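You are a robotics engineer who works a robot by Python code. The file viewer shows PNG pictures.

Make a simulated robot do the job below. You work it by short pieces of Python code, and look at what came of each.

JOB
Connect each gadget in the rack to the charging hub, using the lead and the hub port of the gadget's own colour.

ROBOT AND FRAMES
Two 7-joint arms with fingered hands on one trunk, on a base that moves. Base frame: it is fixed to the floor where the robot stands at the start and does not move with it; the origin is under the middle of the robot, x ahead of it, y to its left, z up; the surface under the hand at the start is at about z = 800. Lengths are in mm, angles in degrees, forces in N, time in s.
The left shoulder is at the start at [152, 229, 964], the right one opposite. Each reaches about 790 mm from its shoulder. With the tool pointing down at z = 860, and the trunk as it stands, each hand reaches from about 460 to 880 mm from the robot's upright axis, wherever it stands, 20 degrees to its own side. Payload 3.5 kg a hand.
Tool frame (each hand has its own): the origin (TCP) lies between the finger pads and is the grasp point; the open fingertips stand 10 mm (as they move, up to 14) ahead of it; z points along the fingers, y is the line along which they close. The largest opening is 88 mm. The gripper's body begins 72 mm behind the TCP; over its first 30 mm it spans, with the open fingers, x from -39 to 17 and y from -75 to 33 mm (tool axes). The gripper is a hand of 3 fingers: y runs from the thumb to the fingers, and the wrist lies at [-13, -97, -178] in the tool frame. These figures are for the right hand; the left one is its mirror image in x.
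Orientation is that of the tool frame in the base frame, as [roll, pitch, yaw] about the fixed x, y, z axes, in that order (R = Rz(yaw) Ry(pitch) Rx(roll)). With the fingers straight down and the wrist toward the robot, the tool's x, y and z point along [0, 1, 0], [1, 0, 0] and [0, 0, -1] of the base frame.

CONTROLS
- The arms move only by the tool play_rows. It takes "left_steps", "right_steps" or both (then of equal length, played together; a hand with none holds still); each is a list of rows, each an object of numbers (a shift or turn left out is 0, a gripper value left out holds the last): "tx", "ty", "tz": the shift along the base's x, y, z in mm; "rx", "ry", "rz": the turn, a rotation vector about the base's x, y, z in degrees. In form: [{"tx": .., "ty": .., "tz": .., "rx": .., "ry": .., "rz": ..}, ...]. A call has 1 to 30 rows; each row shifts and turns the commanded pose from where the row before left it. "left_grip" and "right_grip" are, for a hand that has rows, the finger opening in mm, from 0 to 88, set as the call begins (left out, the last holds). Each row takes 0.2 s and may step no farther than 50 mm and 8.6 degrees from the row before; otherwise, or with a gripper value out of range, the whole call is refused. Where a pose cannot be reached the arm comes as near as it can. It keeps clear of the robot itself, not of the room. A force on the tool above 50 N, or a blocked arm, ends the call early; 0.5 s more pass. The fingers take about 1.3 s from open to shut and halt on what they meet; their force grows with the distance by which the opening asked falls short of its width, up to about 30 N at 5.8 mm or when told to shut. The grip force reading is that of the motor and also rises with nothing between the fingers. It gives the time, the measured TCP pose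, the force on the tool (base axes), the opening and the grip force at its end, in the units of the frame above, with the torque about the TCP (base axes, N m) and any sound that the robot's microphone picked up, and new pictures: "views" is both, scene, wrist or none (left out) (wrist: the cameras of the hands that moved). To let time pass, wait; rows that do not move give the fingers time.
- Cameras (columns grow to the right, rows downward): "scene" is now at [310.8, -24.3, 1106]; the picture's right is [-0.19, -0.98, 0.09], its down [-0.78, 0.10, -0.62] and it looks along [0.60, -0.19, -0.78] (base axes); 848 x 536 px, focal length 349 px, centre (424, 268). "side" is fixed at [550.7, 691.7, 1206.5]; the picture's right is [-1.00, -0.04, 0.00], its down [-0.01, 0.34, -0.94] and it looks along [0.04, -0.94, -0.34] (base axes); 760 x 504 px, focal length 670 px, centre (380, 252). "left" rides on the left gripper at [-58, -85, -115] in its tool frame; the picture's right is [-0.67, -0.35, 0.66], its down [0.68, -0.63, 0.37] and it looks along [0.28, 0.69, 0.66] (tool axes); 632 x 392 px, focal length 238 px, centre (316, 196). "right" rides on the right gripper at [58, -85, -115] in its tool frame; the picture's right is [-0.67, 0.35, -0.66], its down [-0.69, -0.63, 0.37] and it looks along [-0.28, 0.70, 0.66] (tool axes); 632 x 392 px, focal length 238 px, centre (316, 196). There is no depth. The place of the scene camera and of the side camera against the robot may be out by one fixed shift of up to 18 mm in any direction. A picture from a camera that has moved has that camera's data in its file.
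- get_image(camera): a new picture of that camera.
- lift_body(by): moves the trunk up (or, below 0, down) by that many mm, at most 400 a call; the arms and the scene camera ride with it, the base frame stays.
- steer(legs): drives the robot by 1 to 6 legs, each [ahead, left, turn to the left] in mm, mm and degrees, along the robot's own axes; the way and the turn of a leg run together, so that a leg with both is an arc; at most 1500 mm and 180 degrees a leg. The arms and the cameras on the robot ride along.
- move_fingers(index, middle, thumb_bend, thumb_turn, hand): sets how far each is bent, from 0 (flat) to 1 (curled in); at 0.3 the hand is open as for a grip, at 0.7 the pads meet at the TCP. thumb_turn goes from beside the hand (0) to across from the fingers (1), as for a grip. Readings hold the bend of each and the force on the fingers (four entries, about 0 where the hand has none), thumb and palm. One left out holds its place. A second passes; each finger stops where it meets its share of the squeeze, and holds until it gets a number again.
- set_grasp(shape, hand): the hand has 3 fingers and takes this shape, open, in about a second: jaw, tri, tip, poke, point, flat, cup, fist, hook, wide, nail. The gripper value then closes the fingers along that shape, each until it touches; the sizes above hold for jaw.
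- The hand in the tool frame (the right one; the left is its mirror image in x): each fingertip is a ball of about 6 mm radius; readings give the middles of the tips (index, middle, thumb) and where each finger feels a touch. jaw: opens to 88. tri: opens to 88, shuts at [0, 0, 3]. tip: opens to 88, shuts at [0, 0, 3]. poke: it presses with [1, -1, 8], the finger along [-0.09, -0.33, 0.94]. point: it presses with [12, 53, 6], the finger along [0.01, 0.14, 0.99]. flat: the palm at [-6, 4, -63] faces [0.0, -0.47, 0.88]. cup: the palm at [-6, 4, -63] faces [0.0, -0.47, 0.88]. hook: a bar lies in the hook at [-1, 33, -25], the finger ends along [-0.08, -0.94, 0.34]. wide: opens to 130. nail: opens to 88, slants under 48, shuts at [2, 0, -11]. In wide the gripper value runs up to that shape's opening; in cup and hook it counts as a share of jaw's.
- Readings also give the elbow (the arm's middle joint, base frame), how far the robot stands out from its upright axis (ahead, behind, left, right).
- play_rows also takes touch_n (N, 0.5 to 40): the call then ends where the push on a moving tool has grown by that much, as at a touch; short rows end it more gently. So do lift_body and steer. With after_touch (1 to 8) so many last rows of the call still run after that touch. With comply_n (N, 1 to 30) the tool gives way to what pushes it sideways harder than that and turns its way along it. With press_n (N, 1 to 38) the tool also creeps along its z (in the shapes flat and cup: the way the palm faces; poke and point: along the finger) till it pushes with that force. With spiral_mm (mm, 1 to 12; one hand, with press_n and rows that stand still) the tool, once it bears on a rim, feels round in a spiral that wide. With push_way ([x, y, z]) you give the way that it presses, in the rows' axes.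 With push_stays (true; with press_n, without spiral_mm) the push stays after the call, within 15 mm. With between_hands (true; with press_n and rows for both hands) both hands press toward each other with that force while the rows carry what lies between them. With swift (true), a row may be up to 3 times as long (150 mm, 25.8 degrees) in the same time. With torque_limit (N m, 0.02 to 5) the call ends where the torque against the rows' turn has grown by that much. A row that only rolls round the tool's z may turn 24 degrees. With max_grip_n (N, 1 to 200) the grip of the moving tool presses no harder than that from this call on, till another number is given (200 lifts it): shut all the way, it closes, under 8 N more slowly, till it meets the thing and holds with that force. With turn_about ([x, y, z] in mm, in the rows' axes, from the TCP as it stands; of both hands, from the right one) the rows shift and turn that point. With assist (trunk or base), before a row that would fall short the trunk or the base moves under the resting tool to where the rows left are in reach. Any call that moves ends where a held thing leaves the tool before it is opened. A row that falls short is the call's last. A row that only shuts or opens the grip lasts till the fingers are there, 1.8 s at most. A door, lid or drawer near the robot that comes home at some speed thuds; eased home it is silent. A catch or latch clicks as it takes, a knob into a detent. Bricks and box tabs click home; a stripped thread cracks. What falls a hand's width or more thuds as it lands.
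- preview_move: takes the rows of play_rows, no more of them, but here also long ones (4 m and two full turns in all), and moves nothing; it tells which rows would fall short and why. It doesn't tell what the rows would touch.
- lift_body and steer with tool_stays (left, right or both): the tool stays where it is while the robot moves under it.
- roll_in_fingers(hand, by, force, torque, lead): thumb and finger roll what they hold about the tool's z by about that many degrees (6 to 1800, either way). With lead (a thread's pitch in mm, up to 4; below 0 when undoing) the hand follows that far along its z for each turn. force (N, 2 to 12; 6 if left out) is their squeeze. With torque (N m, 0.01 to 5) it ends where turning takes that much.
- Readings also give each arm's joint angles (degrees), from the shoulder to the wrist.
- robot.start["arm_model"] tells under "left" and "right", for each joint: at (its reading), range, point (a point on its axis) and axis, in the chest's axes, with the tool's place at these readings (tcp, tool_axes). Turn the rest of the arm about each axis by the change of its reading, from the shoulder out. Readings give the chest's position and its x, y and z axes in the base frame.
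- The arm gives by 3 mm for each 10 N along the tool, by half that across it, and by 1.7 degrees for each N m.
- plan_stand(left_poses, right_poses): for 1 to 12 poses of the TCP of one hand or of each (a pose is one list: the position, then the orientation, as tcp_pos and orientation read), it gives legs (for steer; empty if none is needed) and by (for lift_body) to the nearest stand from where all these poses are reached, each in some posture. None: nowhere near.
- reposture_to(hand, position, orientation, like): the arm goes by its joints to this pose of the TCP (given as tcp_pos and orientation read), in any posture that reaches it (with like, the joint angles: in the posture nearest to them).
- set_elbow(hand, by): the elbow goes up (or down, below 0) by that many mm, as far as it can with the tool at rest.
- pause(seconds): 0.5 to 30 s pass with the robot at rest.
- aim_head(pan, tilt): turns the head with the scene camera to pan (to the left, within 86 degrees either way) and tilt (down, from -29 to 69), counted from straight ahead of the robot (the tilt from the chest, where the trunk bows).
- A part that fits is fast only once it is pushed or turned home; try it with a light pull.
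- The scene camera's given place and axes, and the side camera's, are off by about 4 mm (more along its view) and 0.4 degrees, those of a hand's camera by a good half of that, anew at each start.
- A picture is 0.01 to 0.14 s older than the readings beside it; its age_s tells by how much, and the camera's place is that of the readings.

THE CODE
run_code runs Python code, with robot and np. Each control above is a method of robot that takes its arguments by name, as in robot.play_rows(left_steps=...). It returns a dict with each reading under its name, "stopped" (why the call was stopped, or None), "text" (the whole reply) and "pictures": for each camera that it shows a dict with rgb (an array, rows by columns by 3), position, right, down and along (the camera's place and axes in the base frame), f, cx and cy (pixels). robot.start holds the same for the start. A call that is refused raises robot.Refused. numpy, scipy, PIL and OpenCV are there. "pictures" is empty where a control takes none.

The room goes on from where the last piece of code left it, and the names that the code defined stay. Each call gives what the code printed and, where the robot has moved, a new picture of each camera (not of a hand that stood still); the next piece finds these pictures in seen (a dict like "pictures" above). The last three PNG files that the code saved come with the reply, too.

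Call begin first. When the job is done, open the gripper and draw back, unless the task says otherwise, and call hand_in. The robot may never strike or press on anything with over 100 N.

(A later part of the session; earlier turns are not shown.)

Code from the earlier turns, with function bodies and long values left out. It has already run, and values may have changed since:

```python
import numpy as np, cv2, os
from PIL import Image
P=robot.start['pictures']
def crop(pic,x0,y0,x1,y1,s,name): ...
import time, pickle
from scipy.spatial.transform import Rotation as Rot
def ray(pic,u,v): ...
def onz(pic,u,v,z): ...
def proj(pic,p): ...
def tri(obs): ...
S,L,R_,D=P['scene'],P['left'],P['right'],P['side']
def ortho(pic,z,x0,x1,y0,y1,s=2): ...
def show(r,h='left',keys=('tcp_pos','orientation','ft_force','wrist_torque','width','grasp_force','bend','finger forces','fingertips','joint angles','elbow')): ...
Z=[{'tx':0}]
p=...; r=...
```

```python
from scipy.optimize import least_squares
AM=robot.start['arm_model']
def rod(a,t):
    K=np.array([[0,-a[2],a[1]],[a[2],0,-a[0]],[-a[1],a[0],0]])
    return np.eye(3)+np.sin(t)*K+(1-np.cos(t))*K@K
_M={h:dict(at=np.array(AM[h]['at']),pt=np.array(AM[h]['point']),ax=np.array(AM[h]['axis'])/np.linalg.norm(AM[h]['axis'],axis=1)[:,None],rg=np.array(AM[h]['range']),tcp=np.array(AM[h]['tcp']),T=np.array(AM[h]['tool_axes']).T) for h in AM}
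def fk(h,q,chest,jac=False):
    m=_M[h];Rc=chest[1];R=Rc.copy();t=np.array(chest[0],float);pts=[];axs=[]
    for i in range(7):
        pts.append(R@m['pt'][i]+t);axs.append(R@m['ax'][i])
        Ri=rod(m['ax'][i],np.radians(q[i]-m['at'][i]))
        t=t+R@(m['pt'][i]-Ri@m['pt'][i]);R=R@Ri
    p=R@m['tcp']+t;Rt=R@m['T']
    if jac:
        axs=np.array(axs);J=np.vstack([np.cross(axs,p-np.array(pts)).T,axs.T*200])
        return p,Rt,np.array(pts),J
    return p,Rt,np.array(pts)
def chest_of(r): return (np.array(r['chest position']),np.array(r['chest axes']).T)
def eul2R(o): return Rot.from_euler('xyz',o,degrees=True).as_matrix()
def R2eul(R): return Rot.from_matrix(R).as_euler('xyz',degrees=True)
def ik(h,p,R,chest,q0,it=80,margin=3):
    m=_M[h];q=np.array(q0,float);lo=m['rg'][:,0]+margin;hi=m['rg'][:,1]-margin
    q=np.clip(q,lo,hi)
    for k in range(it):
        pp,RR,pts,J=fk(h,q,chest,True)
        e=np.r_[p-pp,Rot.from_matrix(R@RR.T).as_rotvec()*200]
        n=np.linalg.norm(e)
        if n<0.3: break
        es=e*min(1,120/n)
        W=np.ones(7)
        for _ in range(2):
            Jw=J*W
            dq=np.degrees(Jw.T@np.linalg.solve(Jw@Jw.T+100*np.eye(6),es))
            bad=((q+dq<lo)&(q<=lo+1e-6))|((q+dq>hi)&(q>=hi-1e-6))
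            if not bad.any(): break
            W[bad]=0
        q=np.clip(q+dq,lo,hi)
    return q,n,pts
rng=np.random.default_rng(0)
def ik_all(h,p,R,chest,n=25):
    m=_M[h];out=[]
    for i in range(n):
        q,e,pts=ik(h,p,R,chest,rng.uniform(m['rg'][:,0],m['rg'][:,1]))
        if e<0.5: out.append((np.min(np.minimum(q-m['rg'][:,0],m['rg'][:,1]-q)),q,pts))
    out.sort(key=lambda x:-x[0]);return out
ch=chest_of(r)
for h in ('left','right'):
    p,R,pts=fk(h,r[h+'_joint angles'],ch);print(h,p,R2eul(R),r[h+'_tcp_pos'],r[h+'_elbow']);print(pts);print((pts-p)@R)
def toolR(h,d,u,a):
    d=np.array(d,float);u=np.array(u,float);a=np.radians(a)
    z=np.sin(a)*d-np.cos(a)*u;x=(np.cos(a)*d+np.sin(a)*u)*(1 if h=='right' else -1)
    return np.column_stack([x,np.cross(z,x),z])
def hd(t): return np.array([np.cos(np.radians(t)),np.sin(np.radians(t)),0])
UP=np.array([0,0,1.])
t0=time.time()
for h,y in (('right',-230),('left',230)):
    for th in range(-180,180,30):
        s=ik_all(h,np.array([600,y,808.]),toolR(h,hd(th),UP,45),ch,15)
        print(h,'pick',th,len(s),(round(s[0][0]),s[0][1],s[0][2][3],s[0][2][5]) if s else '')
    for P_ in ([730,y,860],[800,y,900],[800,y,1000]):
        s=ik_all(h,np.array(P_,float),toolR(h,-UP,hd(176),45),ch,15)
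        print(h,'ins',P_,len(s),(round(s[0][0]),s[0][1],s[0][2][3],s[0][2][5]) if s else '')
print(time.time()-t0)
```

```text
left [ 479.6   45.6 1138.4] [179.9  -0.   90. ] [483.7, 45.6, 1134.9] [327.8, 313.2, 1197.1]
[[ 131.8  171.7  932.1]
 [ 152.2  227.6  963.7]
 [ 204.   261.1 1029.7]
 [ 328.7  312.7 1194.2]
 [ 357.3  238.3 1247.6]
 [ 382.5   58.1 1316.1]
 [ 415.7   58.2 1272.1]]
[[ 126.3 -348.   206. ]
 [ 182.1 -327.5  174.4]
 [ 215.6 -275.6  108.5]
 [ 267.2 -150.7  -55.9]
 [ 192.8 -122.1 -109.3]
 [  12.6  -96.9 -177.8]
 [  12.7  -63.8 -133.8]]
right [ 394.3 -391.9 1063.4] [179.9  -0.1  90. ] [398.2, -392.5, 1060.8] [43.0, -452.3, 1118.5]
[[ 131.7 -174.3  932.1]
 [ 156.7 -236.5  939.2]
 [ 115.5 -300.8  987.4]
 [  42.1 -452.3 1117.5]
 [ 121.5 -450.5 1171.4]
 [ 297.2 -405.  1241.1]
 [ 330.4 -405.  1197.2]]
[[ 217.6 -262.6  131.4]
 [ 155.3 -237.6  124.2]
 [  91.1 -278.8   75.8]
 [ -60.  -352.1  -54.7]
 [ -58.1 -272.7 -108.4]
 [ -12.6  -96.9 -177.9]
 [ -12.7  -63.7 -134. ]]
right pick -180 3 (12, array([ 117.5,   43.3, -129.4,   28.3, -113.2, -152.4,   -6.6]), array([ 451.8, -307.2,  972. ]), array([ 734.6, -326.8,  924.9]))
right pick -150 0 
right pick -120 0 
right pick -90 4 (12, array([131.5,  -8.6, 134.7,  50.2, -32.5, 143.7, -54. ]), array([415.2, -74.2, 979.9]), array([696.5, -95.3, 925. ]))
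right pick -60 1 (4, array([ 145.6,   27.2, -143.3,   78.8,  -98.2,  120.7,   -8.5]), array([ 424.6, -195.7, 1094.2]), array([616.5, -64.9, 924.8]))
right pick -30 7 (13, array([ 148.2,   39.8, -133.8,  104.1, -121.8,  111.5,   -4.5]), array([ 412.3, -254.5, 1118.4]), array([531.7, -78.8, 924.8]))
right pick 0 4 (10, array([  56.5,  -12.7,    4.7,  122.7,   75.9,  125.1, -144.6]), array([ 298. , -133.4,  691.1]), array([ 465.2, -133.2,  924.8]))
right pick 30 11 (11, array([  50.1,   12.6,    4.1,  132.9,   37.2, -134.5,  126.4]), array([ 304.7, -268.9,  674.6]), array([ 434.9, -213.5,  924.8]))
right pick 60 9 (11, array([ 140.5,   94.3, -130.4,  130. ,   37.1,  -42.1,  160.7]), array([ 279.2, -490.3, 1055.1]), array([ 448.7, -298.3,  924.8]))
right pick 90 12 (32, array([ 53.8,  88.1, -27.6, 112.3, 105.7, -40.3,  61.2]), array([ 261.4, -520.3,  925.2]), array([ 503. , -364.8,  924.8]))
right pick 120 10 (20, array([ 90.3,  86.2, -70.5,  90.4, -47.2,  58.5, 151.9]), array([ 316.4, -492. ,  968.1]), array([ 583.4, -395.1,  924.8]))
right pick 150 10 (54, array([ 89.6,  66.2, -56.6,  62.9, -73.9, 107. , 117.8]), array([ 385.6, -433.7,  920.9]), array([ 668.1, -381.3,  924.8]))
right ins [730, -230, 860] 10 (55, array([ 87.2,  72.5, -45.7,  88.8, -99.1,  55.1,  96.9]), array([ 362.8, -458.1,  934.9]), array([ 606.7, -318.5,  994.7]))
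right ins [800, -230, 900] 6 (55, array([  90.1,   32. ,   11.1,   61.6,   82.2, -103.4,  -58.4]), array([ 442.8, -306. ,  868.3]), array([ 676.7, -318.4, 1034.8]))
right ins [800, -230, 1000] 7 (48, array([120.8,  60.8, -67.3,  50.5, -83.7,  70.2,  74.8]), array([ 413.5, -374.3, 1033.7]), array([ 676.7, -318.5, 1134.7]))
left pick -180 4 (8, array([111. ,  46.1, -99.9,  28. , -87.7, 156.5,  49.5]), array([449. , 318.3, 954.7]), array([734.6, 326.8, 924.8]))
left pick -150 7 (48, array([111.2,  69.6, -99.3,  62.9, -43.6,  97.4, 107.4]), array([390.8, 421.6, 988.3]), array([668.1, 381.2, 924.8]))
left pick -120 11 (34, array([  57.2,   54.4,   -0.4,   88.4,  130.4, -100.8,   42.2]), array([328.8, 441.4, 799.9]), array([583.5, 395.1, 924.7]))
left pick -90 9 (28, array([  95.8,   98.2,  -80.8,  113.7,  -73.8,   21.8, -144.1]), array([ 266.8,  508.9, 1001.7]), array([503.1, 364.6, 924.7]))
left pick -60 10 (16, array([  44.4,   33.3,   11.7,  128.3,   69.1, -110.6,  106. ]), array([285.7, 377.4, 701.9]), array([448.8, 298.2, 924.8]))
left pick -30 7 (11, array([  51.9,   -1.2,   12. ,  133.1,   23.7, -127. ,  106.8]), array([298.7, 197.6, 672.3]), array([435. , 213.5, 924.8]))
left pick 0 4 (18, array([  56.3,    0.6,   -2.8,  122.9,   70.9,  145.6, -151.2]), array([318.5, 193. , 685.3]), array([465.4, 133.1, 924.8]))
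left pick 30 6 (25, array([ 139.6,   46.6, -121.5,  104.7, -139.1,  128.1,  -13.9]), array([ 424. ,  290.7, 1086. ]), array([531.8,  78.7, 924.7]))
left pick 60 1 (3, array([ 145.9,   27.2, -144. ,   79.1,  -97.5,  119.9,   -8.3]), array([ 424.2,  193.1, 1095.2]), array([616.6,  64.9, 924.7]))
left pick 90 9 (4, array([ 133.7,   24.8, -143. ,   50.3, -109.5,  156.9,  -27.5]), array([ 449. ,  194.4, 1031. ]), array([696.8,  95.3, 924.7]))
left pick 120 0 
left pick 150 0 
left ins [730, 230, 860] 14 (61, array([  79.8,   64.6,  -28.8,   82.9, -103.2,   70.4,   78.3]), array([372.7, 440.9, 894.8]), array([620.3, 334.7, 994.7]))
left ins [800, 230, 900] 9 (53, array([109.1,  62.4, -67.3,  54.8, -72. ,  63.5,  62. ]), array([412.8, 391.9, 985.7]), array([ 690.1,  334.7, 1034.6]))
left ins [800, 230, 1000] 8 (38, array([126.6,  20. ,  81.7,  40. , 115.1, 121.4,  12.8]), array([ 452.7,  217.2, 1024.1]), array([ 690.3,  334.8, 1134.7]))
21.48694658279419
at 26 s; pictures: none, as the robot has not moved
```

```python
V={}
for i,(p_,t_) in enumerate([(-15,-10),(-70,20),(0,60)]):
    r=robot.aim_head(pan=p_,tilt=t_);V[i]=r['pictures']['scene']
    Image.fromarray(V[i]['rgb']).save('abc'[i]+'.png');print({a:b for a,b in V[i].items() if a!='rgb'})
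r=robot.aim_head(pan=-12,tilt=15)
```

```text
{'position': array([ 334.8,  -27.9, 1173.1]), 'right': array([-0.2, -1. ,  0.1]), 'down': array([-0.3, -0. , -1. ]), 'along': array([ 0.9, -0.3, -0.2]), 'f': 349.4, 'cx': 424.0, 'cy': 268.0, 'age_s': 0.021}
{'position': array([ 254.6, -105.8, 1146.9]), 'right': array([-0.9, -0.3,  0.4]), 'down': array([-0.5,  0.3, -0.8]), 'along': array([ 0.1, -0.9, -0.4]), 'f': 349.4, 'cx': 424.0, 'cy': 268.0, 'age_s': 0.032}
{'position': array([ 260.8,   -1. , 1068.9]), 'right': array([ 0., -1., -0.]), 'down': array([-1. , -0. , -0.1]), 'along': array([ 0.1,  0. , -1. ]), 'f': 349.4, 'cx': 424.0, 'cy': 268.0, 'age_s': 0.047}
at 32 s; pictures: scene, side, a.png, b.png, c.png
```

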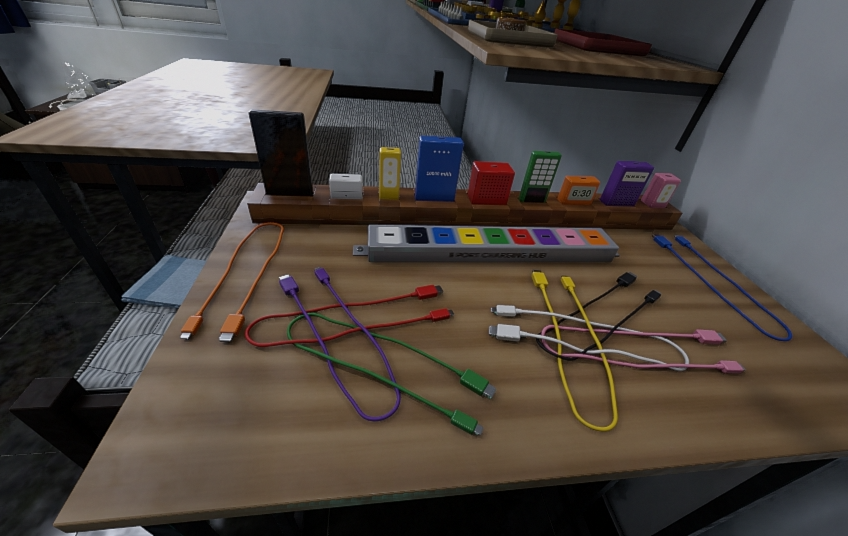

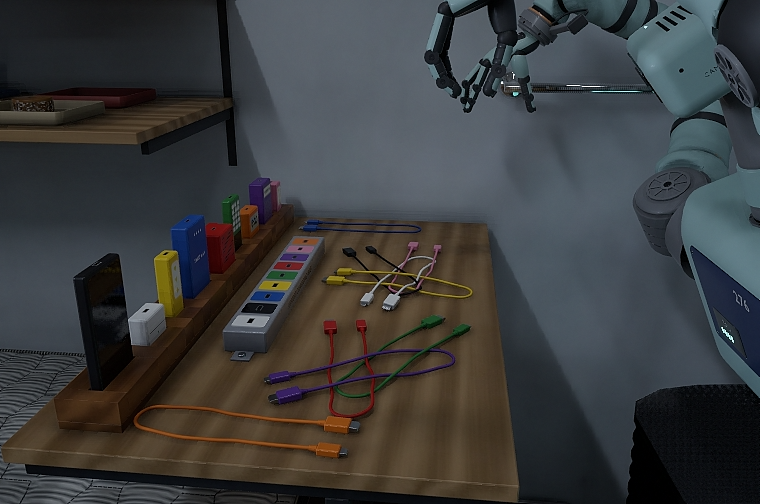

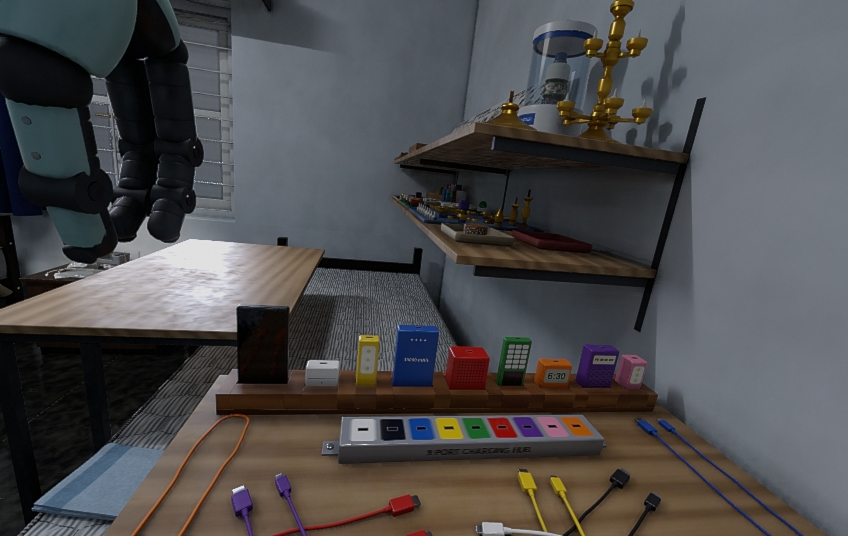

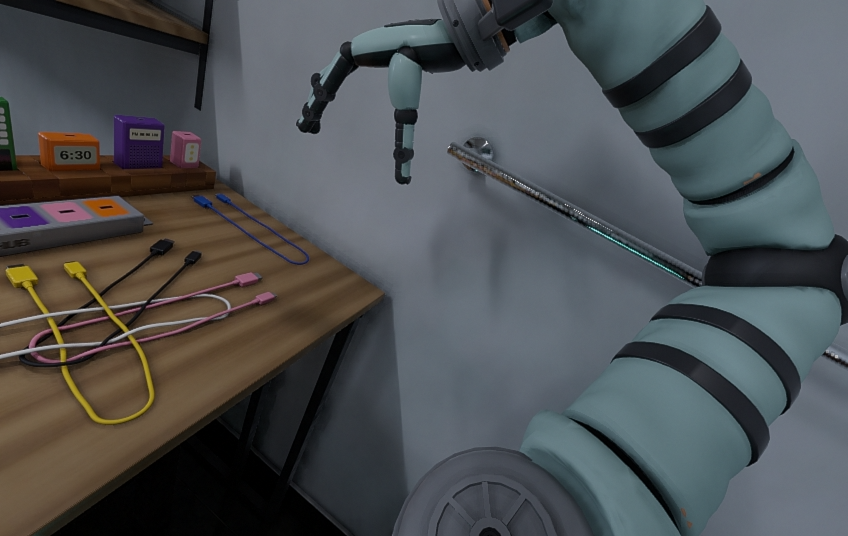

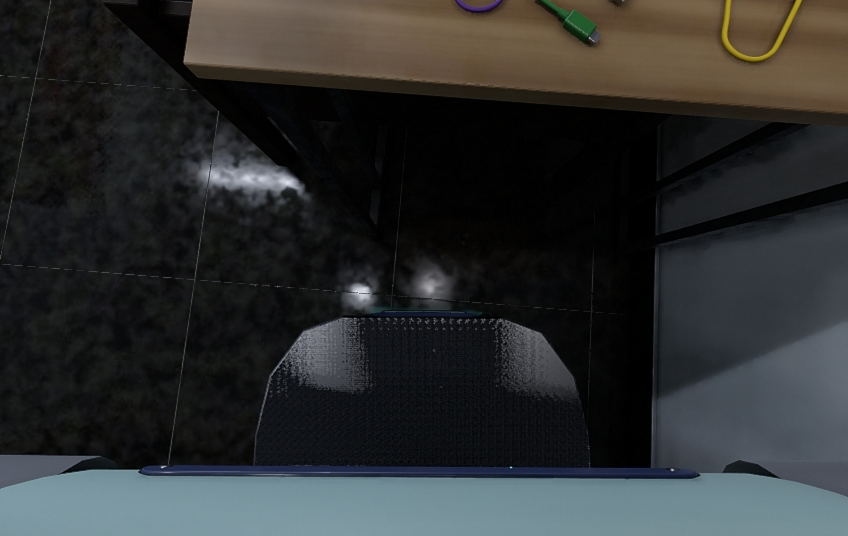

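```python
S2=r['pictures']['scene']
print('shelf corner',tri([(V[0],458,259),(S2,487,62),(D,140,140)]))
print('table far-right corner',tri([(V[1],384,295),(D,487,223)]))
print('rail end',tri([(V[1],451,149),(D,512,87)]))
print('bracket low',tri([(V[0],637,331),(S2,678,150),(D,232,165),(V[1],198,109)]))
G0={'black':[(S2,277,111),(D,97,263.5)],'white':[(S2,345.5,176),(D,146,310.5),(S,336,72.5)],'yellow':[(S2,390.5,149),(D,166,253.5),(S,384.5,38)],'blue':[(S2,441,138.5),(D,187.5,221),(S,442,24.5)],'red':[(S2,493,166),(D,213,229),(S,500.5,60.5)],'green':[(S2,549,153),(D,231,197),(S,560,43.5)],'orange':[(S2,584.5,178.5),(D,246.5,209),(S,597,76)],'purple':[(S2,639.5,163.5),(D,259.5,180.5),(S,657.5,58)],'pink':[(S2,669,175.5),(S,690,73.5),(V[1],184,134)]}
for k,o in G0.items(): print(k,tri(o))
r=robot.lift_body(by=150)
print(r['text'])
r=robot.aim_head(pan=-15,tilt=30)
```

```text
shelf corner (array([ 931.1, -252.6, 1037. ]), [array([-0.1,  1.2]), array([ 0. , -0.5]), array([-0.3, -1.1])])
table far-right corner (array([ 383.5, -612.2,  806.1]), [array([-0.1, -0.6]), array([0.4, 0.4])])
rail end (array([ 362.5, -542.5, 1084.4]), [array([-0.6,  1.6]), array([ 0. , -1.2])])
bracket low (array([ 913.6, -684.5,  906.1]), [array([-0.4, -1.9]), array([-1.7, -0. ]), array([ 0.6, -0.1]), array([1.7, 2.1])])
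black (array([862.5,  66. , 969. ]), [array([-0.1,  1.4]), array([-0.6, -1.7])])
white (array([856.1, -22.2, 876.8]), [array([0.2, 0.5]), array([-0.7, -1.7]), array([-0.5,  1. ])])
yellow (array([850.8, -91.8, 923.7]), [array([0.1, 0.3]), array([-0.5, -1.7]), array([-0.3,  1.4])])
blue (array([ 845.5, -168.7,  943.2]), [array([0.3, 0.2]), array([-0.4, -1.7]), array([-0.8,  1.7])])
red (array([ 839.6, -261.8,  902. ]), [array([0.9, 0.2]), array([-0.4, -1.3]), array([-1.4,  1.2])])
green (array([ 831.3, -347.1,  928.9]), [array([-0.7, -0.2]), array([-0.2, -1.1]), array([0.3, 1.6])])
orange (array([ 827.8, -429. ,  885.6]), [array([-0.5, -0.2]), array([-0.2, -1.1]), array([-0. ,  1.4])])
purple (array([ 821.6, -518.2,  915.6]), [array([-1.5,  0.1]), array([-0.2, -1.2]), array([0.8, 1.4])])
pink (array([ 769.6, -535.9,  918.4]), [array([-0.1, -0.4]), array([ 0.5, -1.2]), array([0.4, 1.5])])
time_s: 34.6
left_tcp_pos: [485.9, 45.5, 1283.2]
left_orientation: [-179.7, -0.4, 89.9]
left_ft_force: [0.0, -0.7, 0.0]
left_wrist_torque: [0.0, 0.0, 0.0]
left_width: 18.9
left_grasp_force: 0.1
left_shape: tri
left_bend: [0.61, 0.61, 0.62, 1.0]
left_finger forces: [0.0, 0.1, 0.0, 0.1, 0.0, 0.0]
left_fingertips: [[-8.4, 15.6, 3.7], [8.2, 16.5, 2.7], [0.7, -16.1, 3.0]]
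left_joint angles: [146.8, 51.6, -88.2, 84.8, 138.1, -107.2, 98.1]
left_elbow: [263.2, 302.4, 1377.9]
right_tcp_pos: [400.0, -391.8, 1208.0]
right_orientation: [-180.0, -0.2, 89.9]
right_ft_force: [-0.3, 0.6, -0.3]
right_wrist_torque: [-0.01, 0.0, 0.03]
right_width: 87.7
right_grasp_force: 0.0
right_shape: jaw
right_bend: [0.3, 0.3, 0.3, 0.97]
right_finger forces: [0.0, 0.0, 0.0, 0.1, 0.0, 0.0]
right_fingertips: [[4.6, 48.6, 1.7], [-8.9, 50.1, 2.7], [0.6, -50.1, 0.9]]
right_joint angles: [49.7, 133.1, -16.4, 109.5, 146.0, -79.2, 42.0]
right_elbow: [31.0, -471.0, 1310.0]
trunk travel left (down, up): [-200.0, 255.0]
robot x, y, heading: [4.5, 0.1, -0.2]
stands out: [534.0, 230.0, 369.0, 547.0]
chest position: [24.6, -2.2, 1121.4]
chest axes: [[0.9848, 0.0003, -0.1737], [0.0, 1.0, 0.0013], [0.1737, -0.0013, 0.9848]]
head pan, tilt: [-12.0, 15.0]
at 36 s; pictures: scene, right, left, side
```

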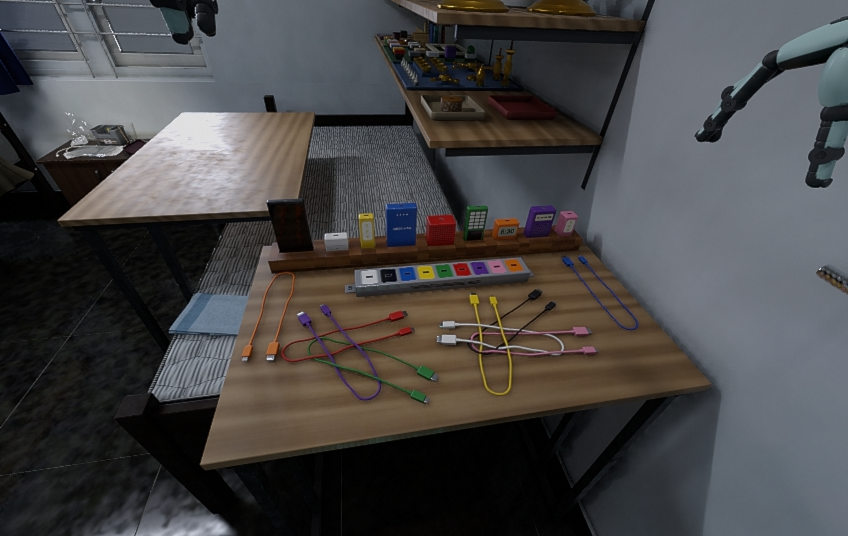

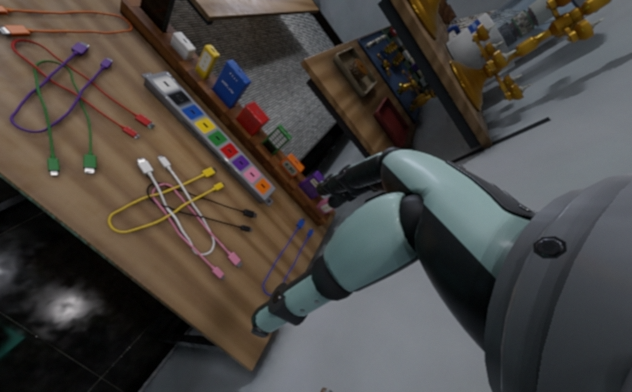

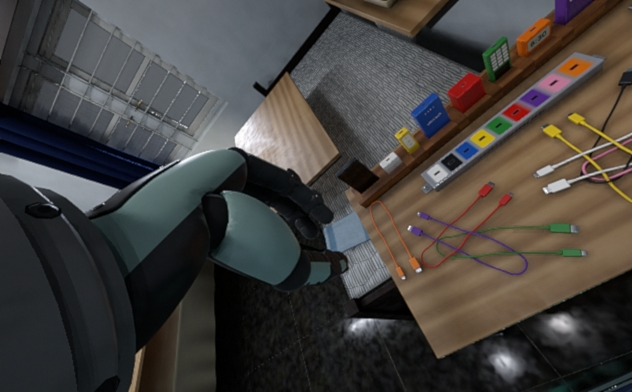

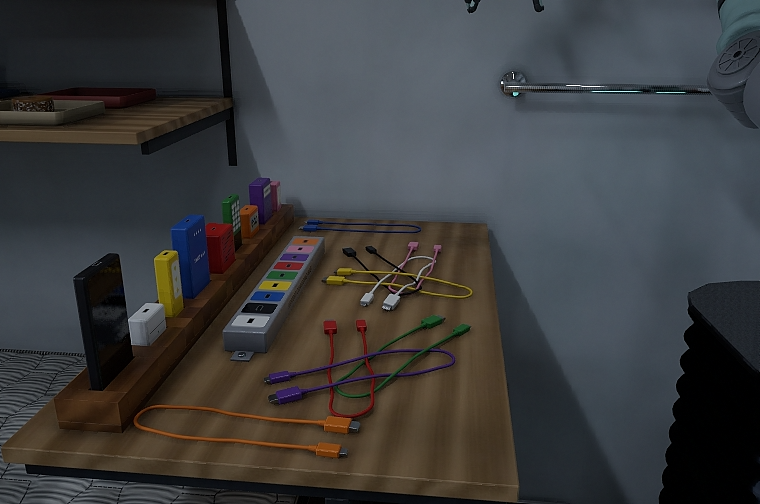

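```python
for i,(p_,t_) in enumerate([(80,45),(-85,45)]):
    r=robot.aim_head(pan=p_,tilt=t_);V[i+3]=r['pictures']['scene']
    Image.fromarray(V[i+3]['rgb']).save('abc'[i]+'.png')
r=robot.aim_head(pan=0,tilt=55);V[5]=r['pictures']['scene']
im=V[5]['rgb'].astype(float)/255
Image.fromarray((im**0.45*255).astype(np.uint8)).resize((1272,804)).save('c.png')
ch=chest_of(r)
for q in ([0,0,0,2,0,0,0],[0,15,0,30,0,0,0],[-20,20,0,90,0,0,0],[-30,15,0,120,0,0,0]):
    p,R,pts=fk('right',q,ch);print(q,p,R2eul(R),pts[[1,3,5]].ravel())
```

```text
[0, 0, 0, 2, 0, 0, 0] [ -86.5 -228.9  340.4] [-135.3   -0.    90. ] [  59.7 -241.8 1116.    37.2 -241.8  814.3  -30.  -241.6  534.9]
[0, 15, 0, 30, 0, 0, 0] [ 154.2 -423.9  359.8] [-162.9   14.8   92.6] [  59.7 -241.8 1116.    38.9 -319.7  824.5  112.2 -387.4  555. ]
[-20, 20, 0, 90, 0, 0, 0] [ 325.9 -398.2  574.3] [157.7  19.4  94.5] [  53.2 -241.5 1118.3  -68.  -341.9  860.   166.9 -380.1  699. ]
[-30, 15, 0, 120, 0, 0, 0] [ 351.3 -323.4  740.3] [136.8  15.3  91.5] [  50.3 -241.  1120.2 -118.4 -311.2  879.2  158.9 -324.   804.7]
at 43 s; pictures: scene, side, a.png, b.png, c.png
```

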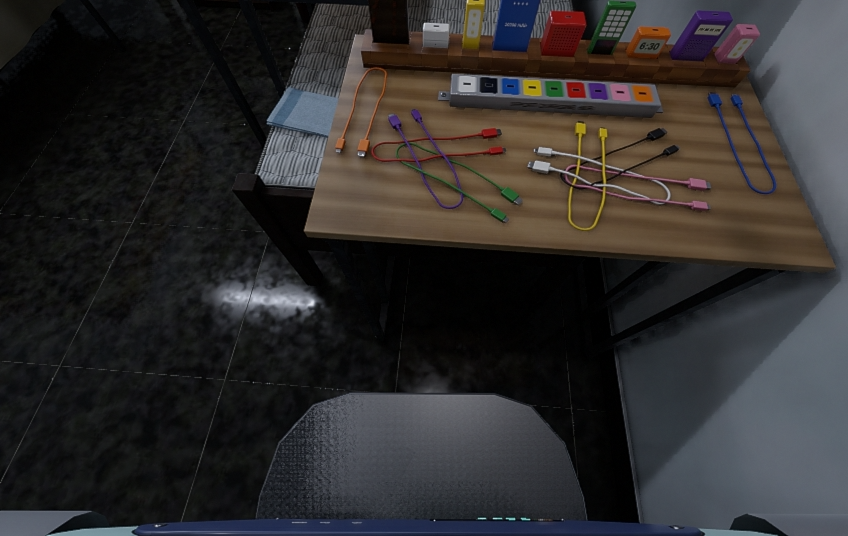

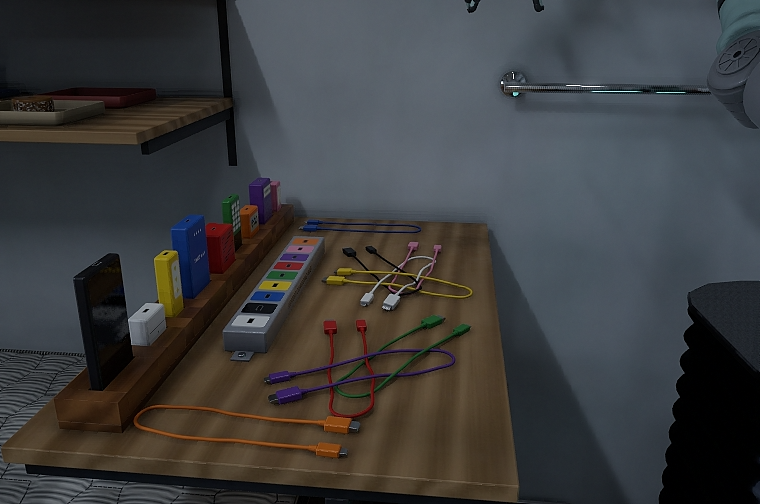

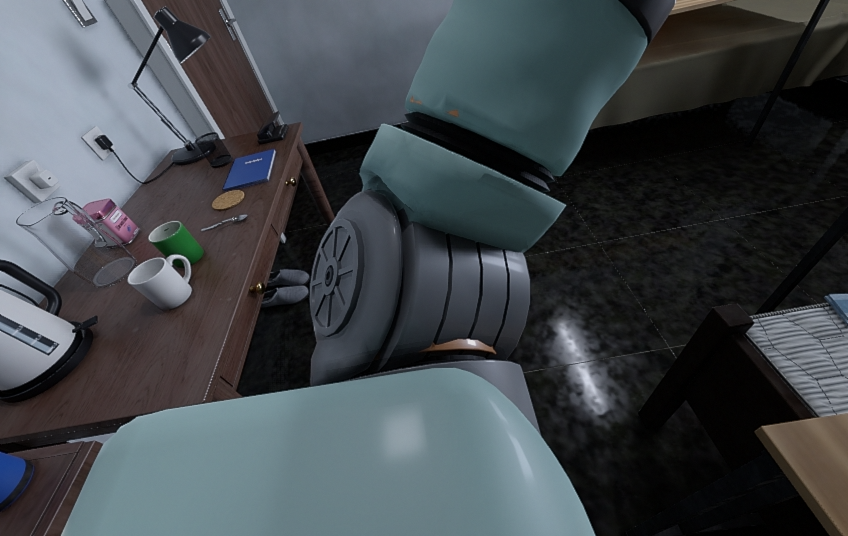

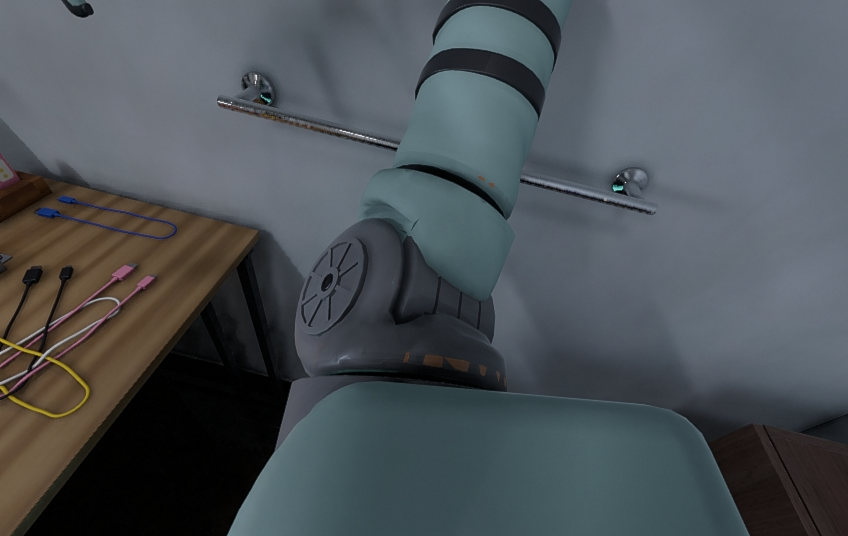

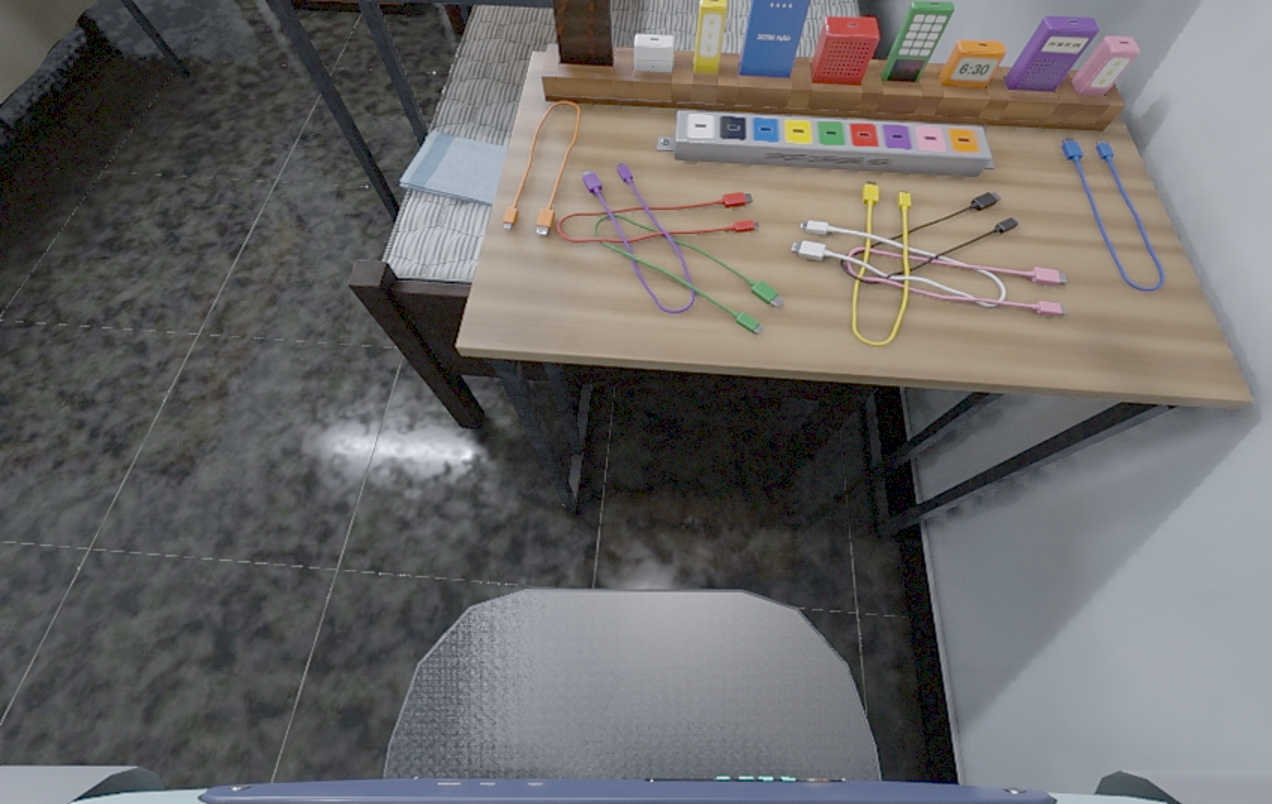

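```python
for z in (700,760,850):
    print(z,'desk',onz(V[3],300,128,z),onz(V[3],210,400,z),onz(V[3],0,445,z),'cab',onz(V[3],100,442,z),onz(V[4],755,425,z),onz(V[4],705,443,z))
print('bedpost',onz(V[3],645,428,0),onz(V[5],475/1.5,425/1.5,0),'table leg',onz(V[5],572/1.5,510/1.5,0),onz(V[5],890/1.5,530/1.5,0),'wall',onz(V[5],920/1.5,530/1.5,0),onz(V[5],935/1.5,770/1.5,0))
print('rail',tri([(V[1],451,149),(V[4],219,101)]),onz(V[4],655,209,1084))
print('table corners',onz(V[5],458/1.5,348/1.5,800),onz(V[5],1251/1.5,402/1.5,800),onz(V[5],1125/1.5,125/1.5,800))
print('belly',tri([(V[5],424,393),(D,688,290)]))
```

```text
700 desk [-300.2 1744.4  700. ] [-391.   474.5  700. ] [-841.9  492.   700. ] cab [-605.2  442.9  700. ] [-686.8 -435.4  700. ] [-547.7 -380.2  700. ]
760 desk [-261.5 1582.8  760. ] [-343.4  437.1  760. ] [-750.2  452.9  760. ] cab [-536.7  408.6  760. ] [-611.3 -402.3  760. ] [-485.8 -352.4  760. ]
850 desk [-203.5 1340.3  850. ] [-272.1  381.   850. ] [-612.7  394.2  850. ] cab [-433.9  357.1  850. ] [-497.9 -352.6  850. ] [-392.8 -310.8  850. ]
bedpost [674.5 404.    0. ] [689.2 426.7   0. ] table leg [462.  157.7   0. ] [ 412.5 -617.3    0. ] wall [ 412.5 -690.1    0. ] [ -72.1 -609.8    0. ]
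rail (array([ 369.7, -563.7, 1085.3]), [array([-0.6, -2. ]), array([1.8, 1.6])]) [-240.5 -521.1 1084. ]
table corners [448.2 190.2 800. ] [ 383.3 -629.3  800. ] [ 797.  -663.6  800. ]
belly (array([211.4, -10.3, 910.5]), [array([  8.8, -19.3]), array([20.2,  4.8])])
at 43 s; pictures: none, as the robot has not moved
```

```python
LAST={}
def upd(r):
    global cur
    cur=r
    for k,v in r.get('pictures',{}).items(): LAST[k]=v
    return r
r=upd(robot.steer(legs=[[30,150,0]]))
print(r['stopped'],r['robot x, y, heading'],r['stands out'],r['chest position'])
ch=chest_of(r)
q0=np.array(r['right_joint angles'])
WP=[q0,np.array([30,70,-16,125,120,-60,42.]),np.array([-15,30,-10,110,90,-40,30.]),np.array([-20,15,0,70,60,-30,20.]),np.array([5,10,0,25,30,-25,10.])]
for a_,b_ in zip(WP[:-1],WP[1:]):
    for t in np.linspace(0,1,4)[1:]:
        q=a_+(b_-a_)*t;p,R,pts=fk('right',q,ch);print(q,'tcp',p,'elb',pts[3],'wr',pts[5],'cam',p+R@[58,-85,-115])
    print()
```

```text
None [28.3, 148.7, 0.2] [533.0, 248.0, 370.0, 545.0] [53.9, 150.7, 1121.7]
[ 43.5 112.2 -16.5 114.7 137.5 -72.9  41.9] tcp [ 461.1 -178.5 1100.8] elb [ 133.4 -364.4 1235.2] wr [ 391.8 -246.5 1279. ] cam [ 381.5 -164.1 1232.2]
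[ 36.7  91.1 -16.2 119.8 128.8 -66.4  42. ] tcp [ 458.7  -92.4 1014.4] elb [ 184.5 -378.  1134.9] wr [ 418.1 -214.6 1171.2] cam [ 390.3 -126.3 1148.5]
[ 30.  70. -16. 125. 120. -60.  42.] tcp [429.9   3.4 973.2] elb [ 205.5 -356.1 1024.6] wr [ 411.9 -165.3 1084.5] cam [ 373.3  -78.4 1091.2]

[ 15.   56.7 -14.  120.  110.  -53.3  38. ] tcp [437.8   1.1 892.4] elb [ 156.8 -331.5  946.2] wr [ 397.7 -178.2  978.7] cam [ 377.5  -88.3 1002.9]
[  0.   43.3 -12.  115.  100.  -46.7  34. ] tcp [419.8 -10.2 800.2] elb [  80.9 -291.   891.1] wr [ 347.2 -184.   875.7] cam [352.4 -95.2 910. ]
[-15.  30. -10. 110.  90. -40.  30.] tcp [367.6 -25.2 704.6] elb [  -6.6 -234.3  868.6] wr [ 263.6 -177.6  788.9] cam [297.3 -95.2 822.7]

[-16.7  25.   -6.7  96.7  80.  -36.7  26.7] tcp [347.5 -86.1 604.7] elb [ -18.1 -211.8  861.1] wr [ 236.4 -202.9  727.8] cam [ 285.  -122.   741.1]
[-18.3  20.   -3.3  83.3  70.  -33.3  23.3] tcp [ 286.8 -135.9  513.5] elb [ -28.8 -188.5  855.6] wr [ 189.4 -218.6  671.1] cam [ 245.8 -142.3  662.1]
[-20.  15.   0.  70.  60. -30.  20.] tcp [ 191.5 -164.   439.4] elb [ -38.7 -164.4  852. ] wr [ 125.5 -220.   622.9] cam [ 181.1 -148.8  592.6]

[-11.7  13.3   0.   55.   50.  -28.3  16.7] tcp [ 177.4 -169.8  391.7] elb [   4.9 -158.3  833.9] wr [ 140.4 -213.   586.5] cam [ 181.7 -139.   542.8]
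[ -3.3  11.7   0.   40.   40.  -26.7  13.3] tcp [ 162.1 -169.4  359.1] elb [  50.3 -150.1  822.3] wr [ 155.  -200.5  559.5] cam [ 178.1 -125.1  506. ]
[  5.  10.   0.  25.  30. -25.  10.] tcp [ 146.7 -165.3  342. ] elb [  96.4 -139.9  817.4] wr [ 168.8 -184.1  542.8] cam [ 170.7 -109.3  483.8]
at 45 s; pictures: scene, right, left, side
```

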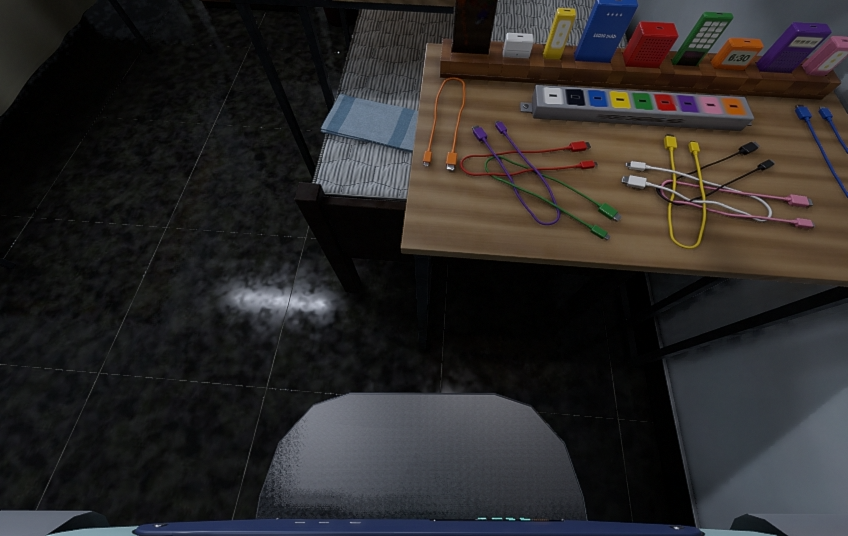

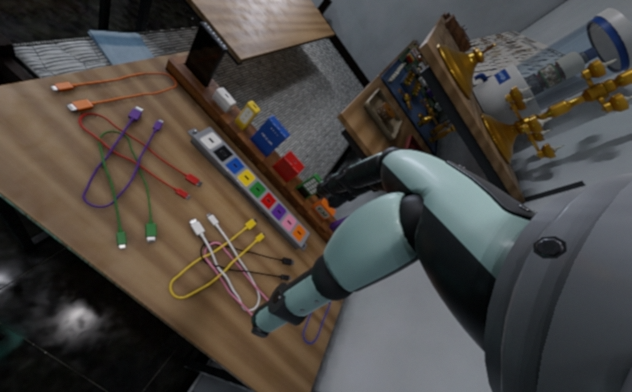

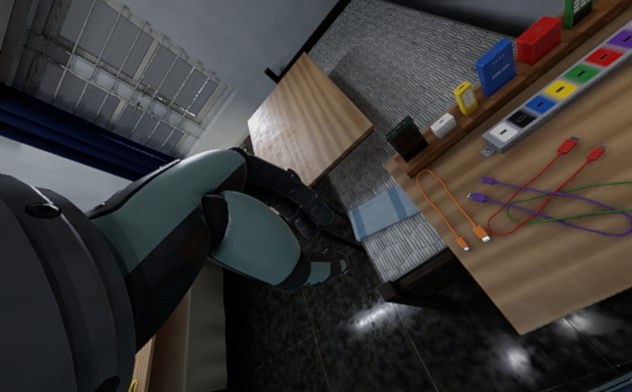

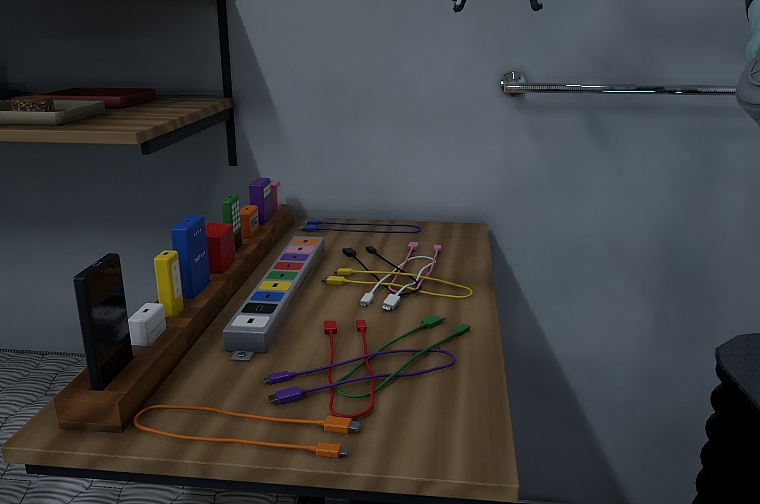

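```python
WP=[q0,np.array([10,85,-5,128,120,-60,42.]),np.array([-35,45,-5,120,90,-40,30.]),np.array([-35,20,0,80,60,-30,20.]),np.array([0,8,0,22,30,-25,10.])]
for a_,b_ in zip(WP[:-1],WP[1:]):
    for t in np.linspace(0,1,4)[1:]:
        q=a_+(b_-a_)*t;p,R,pts=fk('right',q,ch);print(q,'tcp',p,'elb',pts[3],'wr',pts[5],'cam',p+R@[58,-85,-115])
    print()
```

```text
[ 36.8 117.2 -12.8 115.7 137.5 -72.9  41.9] tcp [ 449.7 -194.  1092.3] elb [ 122.3 -355.7 1255.6] wr [ 386.  -243.9 1278.4] cam [ 376.5 -165.5 1225.1]
[ 23.4 101.1  -8.9 121.8 128.8 -66.4  42. ] tcp [ 433.8 -140.4  991.5] elb [ 150.8 -379.9 1175.4] wr [ 397.2 -232.2 1168.7] cam [ 373.8 -146.8 1133.5]
[ 10.  85.  -5. 128. 120. -60.  42.] tcp [396.2 -85.  926.4] elb [ 138.7 -386.1 1085.3] wr [ 372.  -218.4 1077.3] cam [ 345.1 -127.7 1065.6]

[ -5.   71.7  -5.  125.3 110.  -53.3  38. ] tcp [370.9 -90.  842.3] elb [  85.8 -374.2 1016.5] wr [ 335.8 -238.3  976.3] cam [ 323.6 -143.8  979. ]
[-20.   58.3  -5.  122.7 100.  -46.7  34. ] tcp [320.3 -97.2 762.5] elb [   7.7 -342.4  972.6] wr [ 265.2 -246.4  888.6] cam [ 273.7 -152.   899.1]
[-35.  45.  -5. 120.  90. -40.  30.] tcp [ 244.4 -103.5  694.4] elb [ -79.  -290.   961.6] wr [ 168.9 -238.7  825.5] cam [ 200.3 -149.3  835.1]

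[-35.   36.7  -3.3 106.7  80.  -36.7  26.7] tcp [ 223.  -161.8  612.3] elb [ -92.8 -256.5  938.6] wr [ 138.6 -260.2  768.4] cam [ 183.2 -176.3  760.7]
[-35.   28.3  -1.7  93.3  70.  -33.3  23.3] tcp [ 166.1 -199.6  536. ] elb [-102.8 -219.6  919. ] wr [  92.6 -265.3  713.3] cam [ 143.8 -188.9  688.3]
[-35.  20.   0.  80.  60. -30.  20.] tcp [  81.7 -205.5  471.4] elb [-108.7 -180.2  903.1] wr [  34.9 -249.1  663.9] cam [  85.3 -179.1  623.4]

[-23.3  16.    0.   60.7  50.  -28.3  16.7] tcp [  70.5 -203.5  405.1] elb [ -55.4 -167.9  861.5] wr [  53.3 -236.6  604.5] cam [  90.7 -165.5  553.3]
[-11.7  12.    0.   41.3  40.  -26.7  13.3] tcp [  61.1 -179.8  359.7] elb [   4.7 -151.5  832.4] wr [  76.4 -208.4  560. ] cam [  95.7 -134.4  503.1]
[  0.   8.   0.  22.  30. -25.  10.] tcp [  53.  -143.4  338.6] elb [  68.2 -130.8  816.9] wr [ 101.1 -169.1  534.1] cam [ 98.1 -92.7 477.2]
at 45 s; pictures: none, as the robot has not moved
```

```python
def goq(h,q):
    p,R,pts=fk(h,q,chest_of(cur))
    return upd(robot.reposture_to(hand=h,position=p.tolist(),orientation=R2eul(R).tolist(),like=[float(x) for x in q]))
upd(robot.set_grasp(shape='tip',hand='right'))
upd(robot.play_rows(right_steps=Z*5,right_grip=20))
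for q in WP[1:]:
    try:
        r=goq('right',q)
    except robot.Refused as e:
        print('refused',e);break
    print(r['stopped'],r['right_joint angles'],r['right_tcp_pos'],r['right_ft_force'],r['stands out'])
    if r['stopped'] or np.abs(np.array(r['right_joint angles'])-q).max()>25: break
```

```text
None [8.8, 87.6, -4.4, 129.2, 120.6, -57.5, 41.2] [394.6, -85.9, 927.5] [0.1, -0.3, 1.2] [533.0, 248.0, 370.0, 608.0]
None [-34.8, 47.4, -6.6, 119.9, 90.4, -37.2, 29.5] [244.8, -104.6, 693.3] [-0.4, 0.5, 0.5] [532.0, 248.0, 369.0, 524.0]
None [-35.5, 21.4, -1.9, 80.5, 59.7, -28.1, 21.1] [80.2, -206.9, 472.2] [0.6, -0.1, 0.5] [532.0, 248.0, 369.0, 458.0]
None [-1.9, 8.4, -2.6, 25.6, 29.6, -26.3, 13.6] [50.9, -142.8, 339.1] [0.6, 0.1, -0.2] [532.0, 248.0, 370.0, 371.0]
at 57 s; pictures: scene, right, side
```

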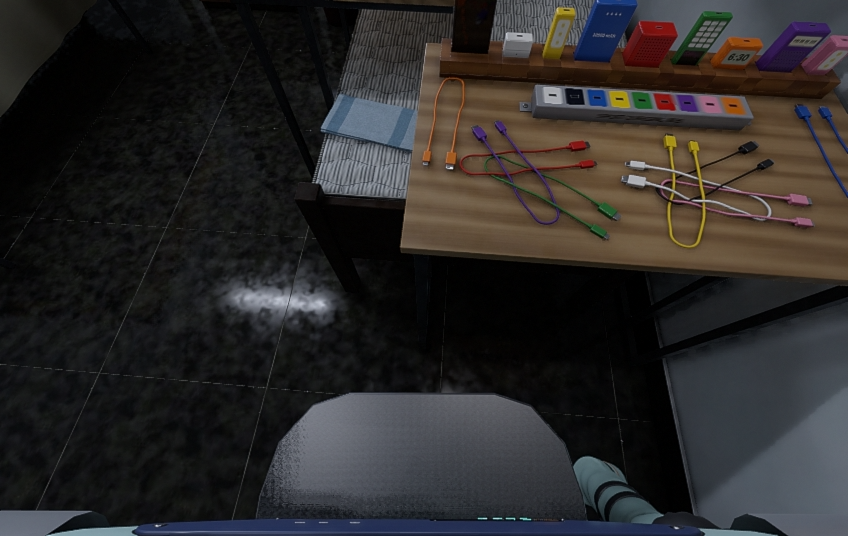

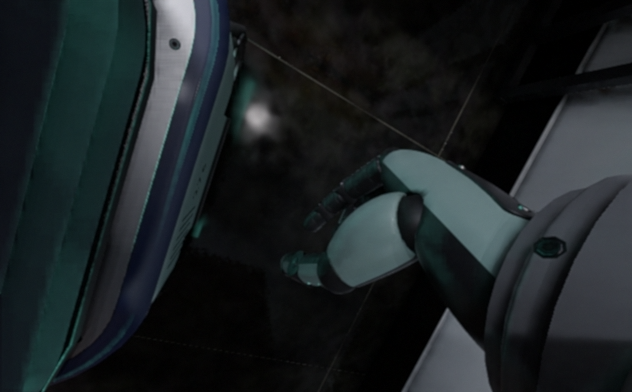

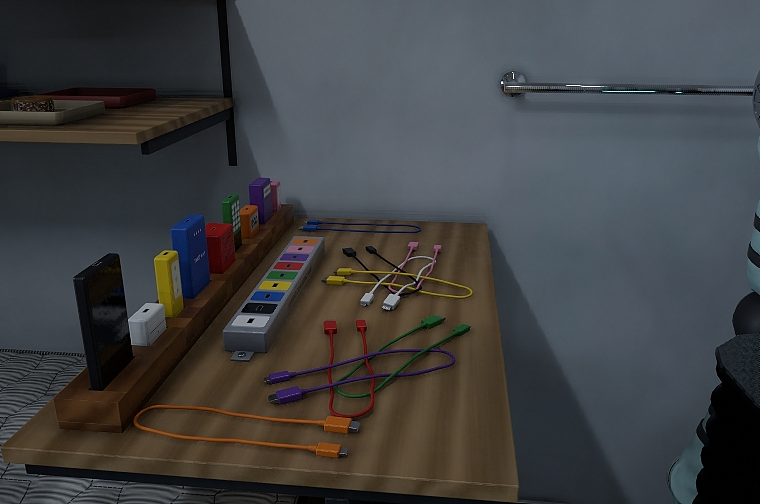

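```python
def stand_chest(x,y,hdg,lift):
    t=lift/150.
    cp=np.array([97+(22-97)*t,-1,947+174*t]);pit=np.radians(24.7-14.7*t)
    Rz=rod([0,0,1],np.radians(hdg))
    return (np.array([x,y,0])+Rz@cp,Rz@rod([0,1,0],pit))
SEEDS=[np.array(s,float) for s in ([80,65,-29,83,-103,70,78],[80,65,-29,83,77,-70,-10],[110,70,-99,63,-44,97,107],[110,70,-80,63,110,-97,20],[140,47,-121,104,-139,128,-14],[140,47,-100,104,120,-128,120],[57,54,0,88,130,-100,42])]
def best(h,p,R,ch,seeds=SEEDS):
    m=_M[h];out=[]
    for s in seeds:
        q,e,pts=ik(h,np.array(p,float),R,ch,s,it=40)
        if e<0.5 and pts[3][2]>880: out.append((np.min(np.minimum(q-m['rg'][:,0],m['rg'][:,1]-q)),q,pts))
    out.sort(key=lambda x:-x[0]);return out
RI=toolR('left',-UP,hd(175.8),45)
T={'gK':([862,66,1000],RI),'gW':([856,-22,900],RI),'gB':([845,-168,970],RI),'gR':([840,-262,930],RI),'gO':([828,-429,910],RI),'gPi':([815,-590,915],RI),'hW':([740,-80,860],RI),'hO':([718,-400,860],RI),
 'oA':([630,113,808],toolR('left',hd(176),UP,45)),'rA':([658,-121,808],toolR('left',hd(-80),UP,45)),'gC':([476,-122,808],toolR('left',hd(-130),UP,45)),'piA':([539,-471,808],toolR('left',hd(-97),UP,45)),'kA':([655,-433,808],toolR('left',hd(-60),UP,45)),'pu':([690,59,808],toolR('left',hd(20),UP,45)),'y':([671,-294,808],toolR('left',hd(-8),UP,45))}
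for st in [(100,-50,-30,0),(100,-50,-30,75),(120,-150,-45,75),(120,-150,-45,150),(120,-150,-20,75),(120,-150,-45,0)]:
    c=stand_chest(*st)
    print(st,{k:(lambda s:(int(s[0][0]),int(s[0][1][3])) if s else None)(best('left',p,R,c)) for k,(p,R) in T.items()})
```

```text
(100, -50, -30, 0) {'gK': (53, 87), 'gW': (42, 101), 'gB': (49, 94), 'gR': (55, 88), 'gO': (51, 54), 'gPi': None, 'hW': (14, 129), 'hO': (52, 91), 'oA': (33, 95), 'rA': None, 'gC': None, 'piA': (6, 102), 'kA': (14, 87), 'pu': (10, 131), 'y': (29, 83)}
(100, -50, -30, 75) {'gK': (50, 88), 'gW': (47, 96), 'gB': (53, 90), 'gR': (62, 81), 'gO': (34, 36), 'gPi': None, 'hW': (20, 123), 'hO': (60, 80), 'oA': (53, 82), 'rA': (4, 137), 'gC': None, 'piA': (4, 90), 'kA': (10, 72), 'pu': (18, 119), 'y': (26, 67)}
(120, -150, -45, 75) {'gK': (14, 87), 'gW': (26, 101), 'gB': (35, 108), 'gR': (33, 110), 'gO': (48, 95), 'gPi': (59, 61), 'hW': (5, 131), 'hO': (22, 121), 'oA': (20, 76), 'rA': None, 'gC': None, 'piA': None, 'kA': (3, 119), 'pu': (3, 140), 'y': (20, 116)}
(120, -150, -45, 150) {'gK': (35, 86), 'gW': (46, 94), 'gB': (39, 104), 'gR': (42, 101), 'gO': (61, 82), 'gPi': (31, 33), 'hW': (21, 122), 'hO': (37, 106), 'oA': (49, 64), 'rA': (11, 132), 'gC': (6, 137), 'piA': (8, 113), 'kA': (3, 100), 'pu': (20, 123), 'y': (18, 97)}
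(120, -150, -20, 75) {'gK': (57, 82), 'gW': (50, 93), 'gB': (50, 93), 'gR': (55, 88), 'gO': (54, 59), 'gPi': None, 'hW': (20, 123), 'hO': (50, 93), 'oA': (41, 74), 'rA': (3, 140), 'gC': None, 'piA': (4, 105), 'kA': (4, 90), 'pu': (12, 123), 'y': (22, 86)}
(120, -150, -45, 0) {'gK': (4, 81), 'gW': (5, 102), 'gB': (36, 107), 'gR': (32, 111), 'gO': (41, 102), 'gPi': (68, 72), 'hW': (9, 134), 'hO': (14, 129), 'oA': (11, 82), 'rA': None, 'gC': None, 'piA': None, 'kA': (4, 131), 'pu': None, 'y': (15, 128)}
at 57 s; pictures: none, as the robot has not moved
```

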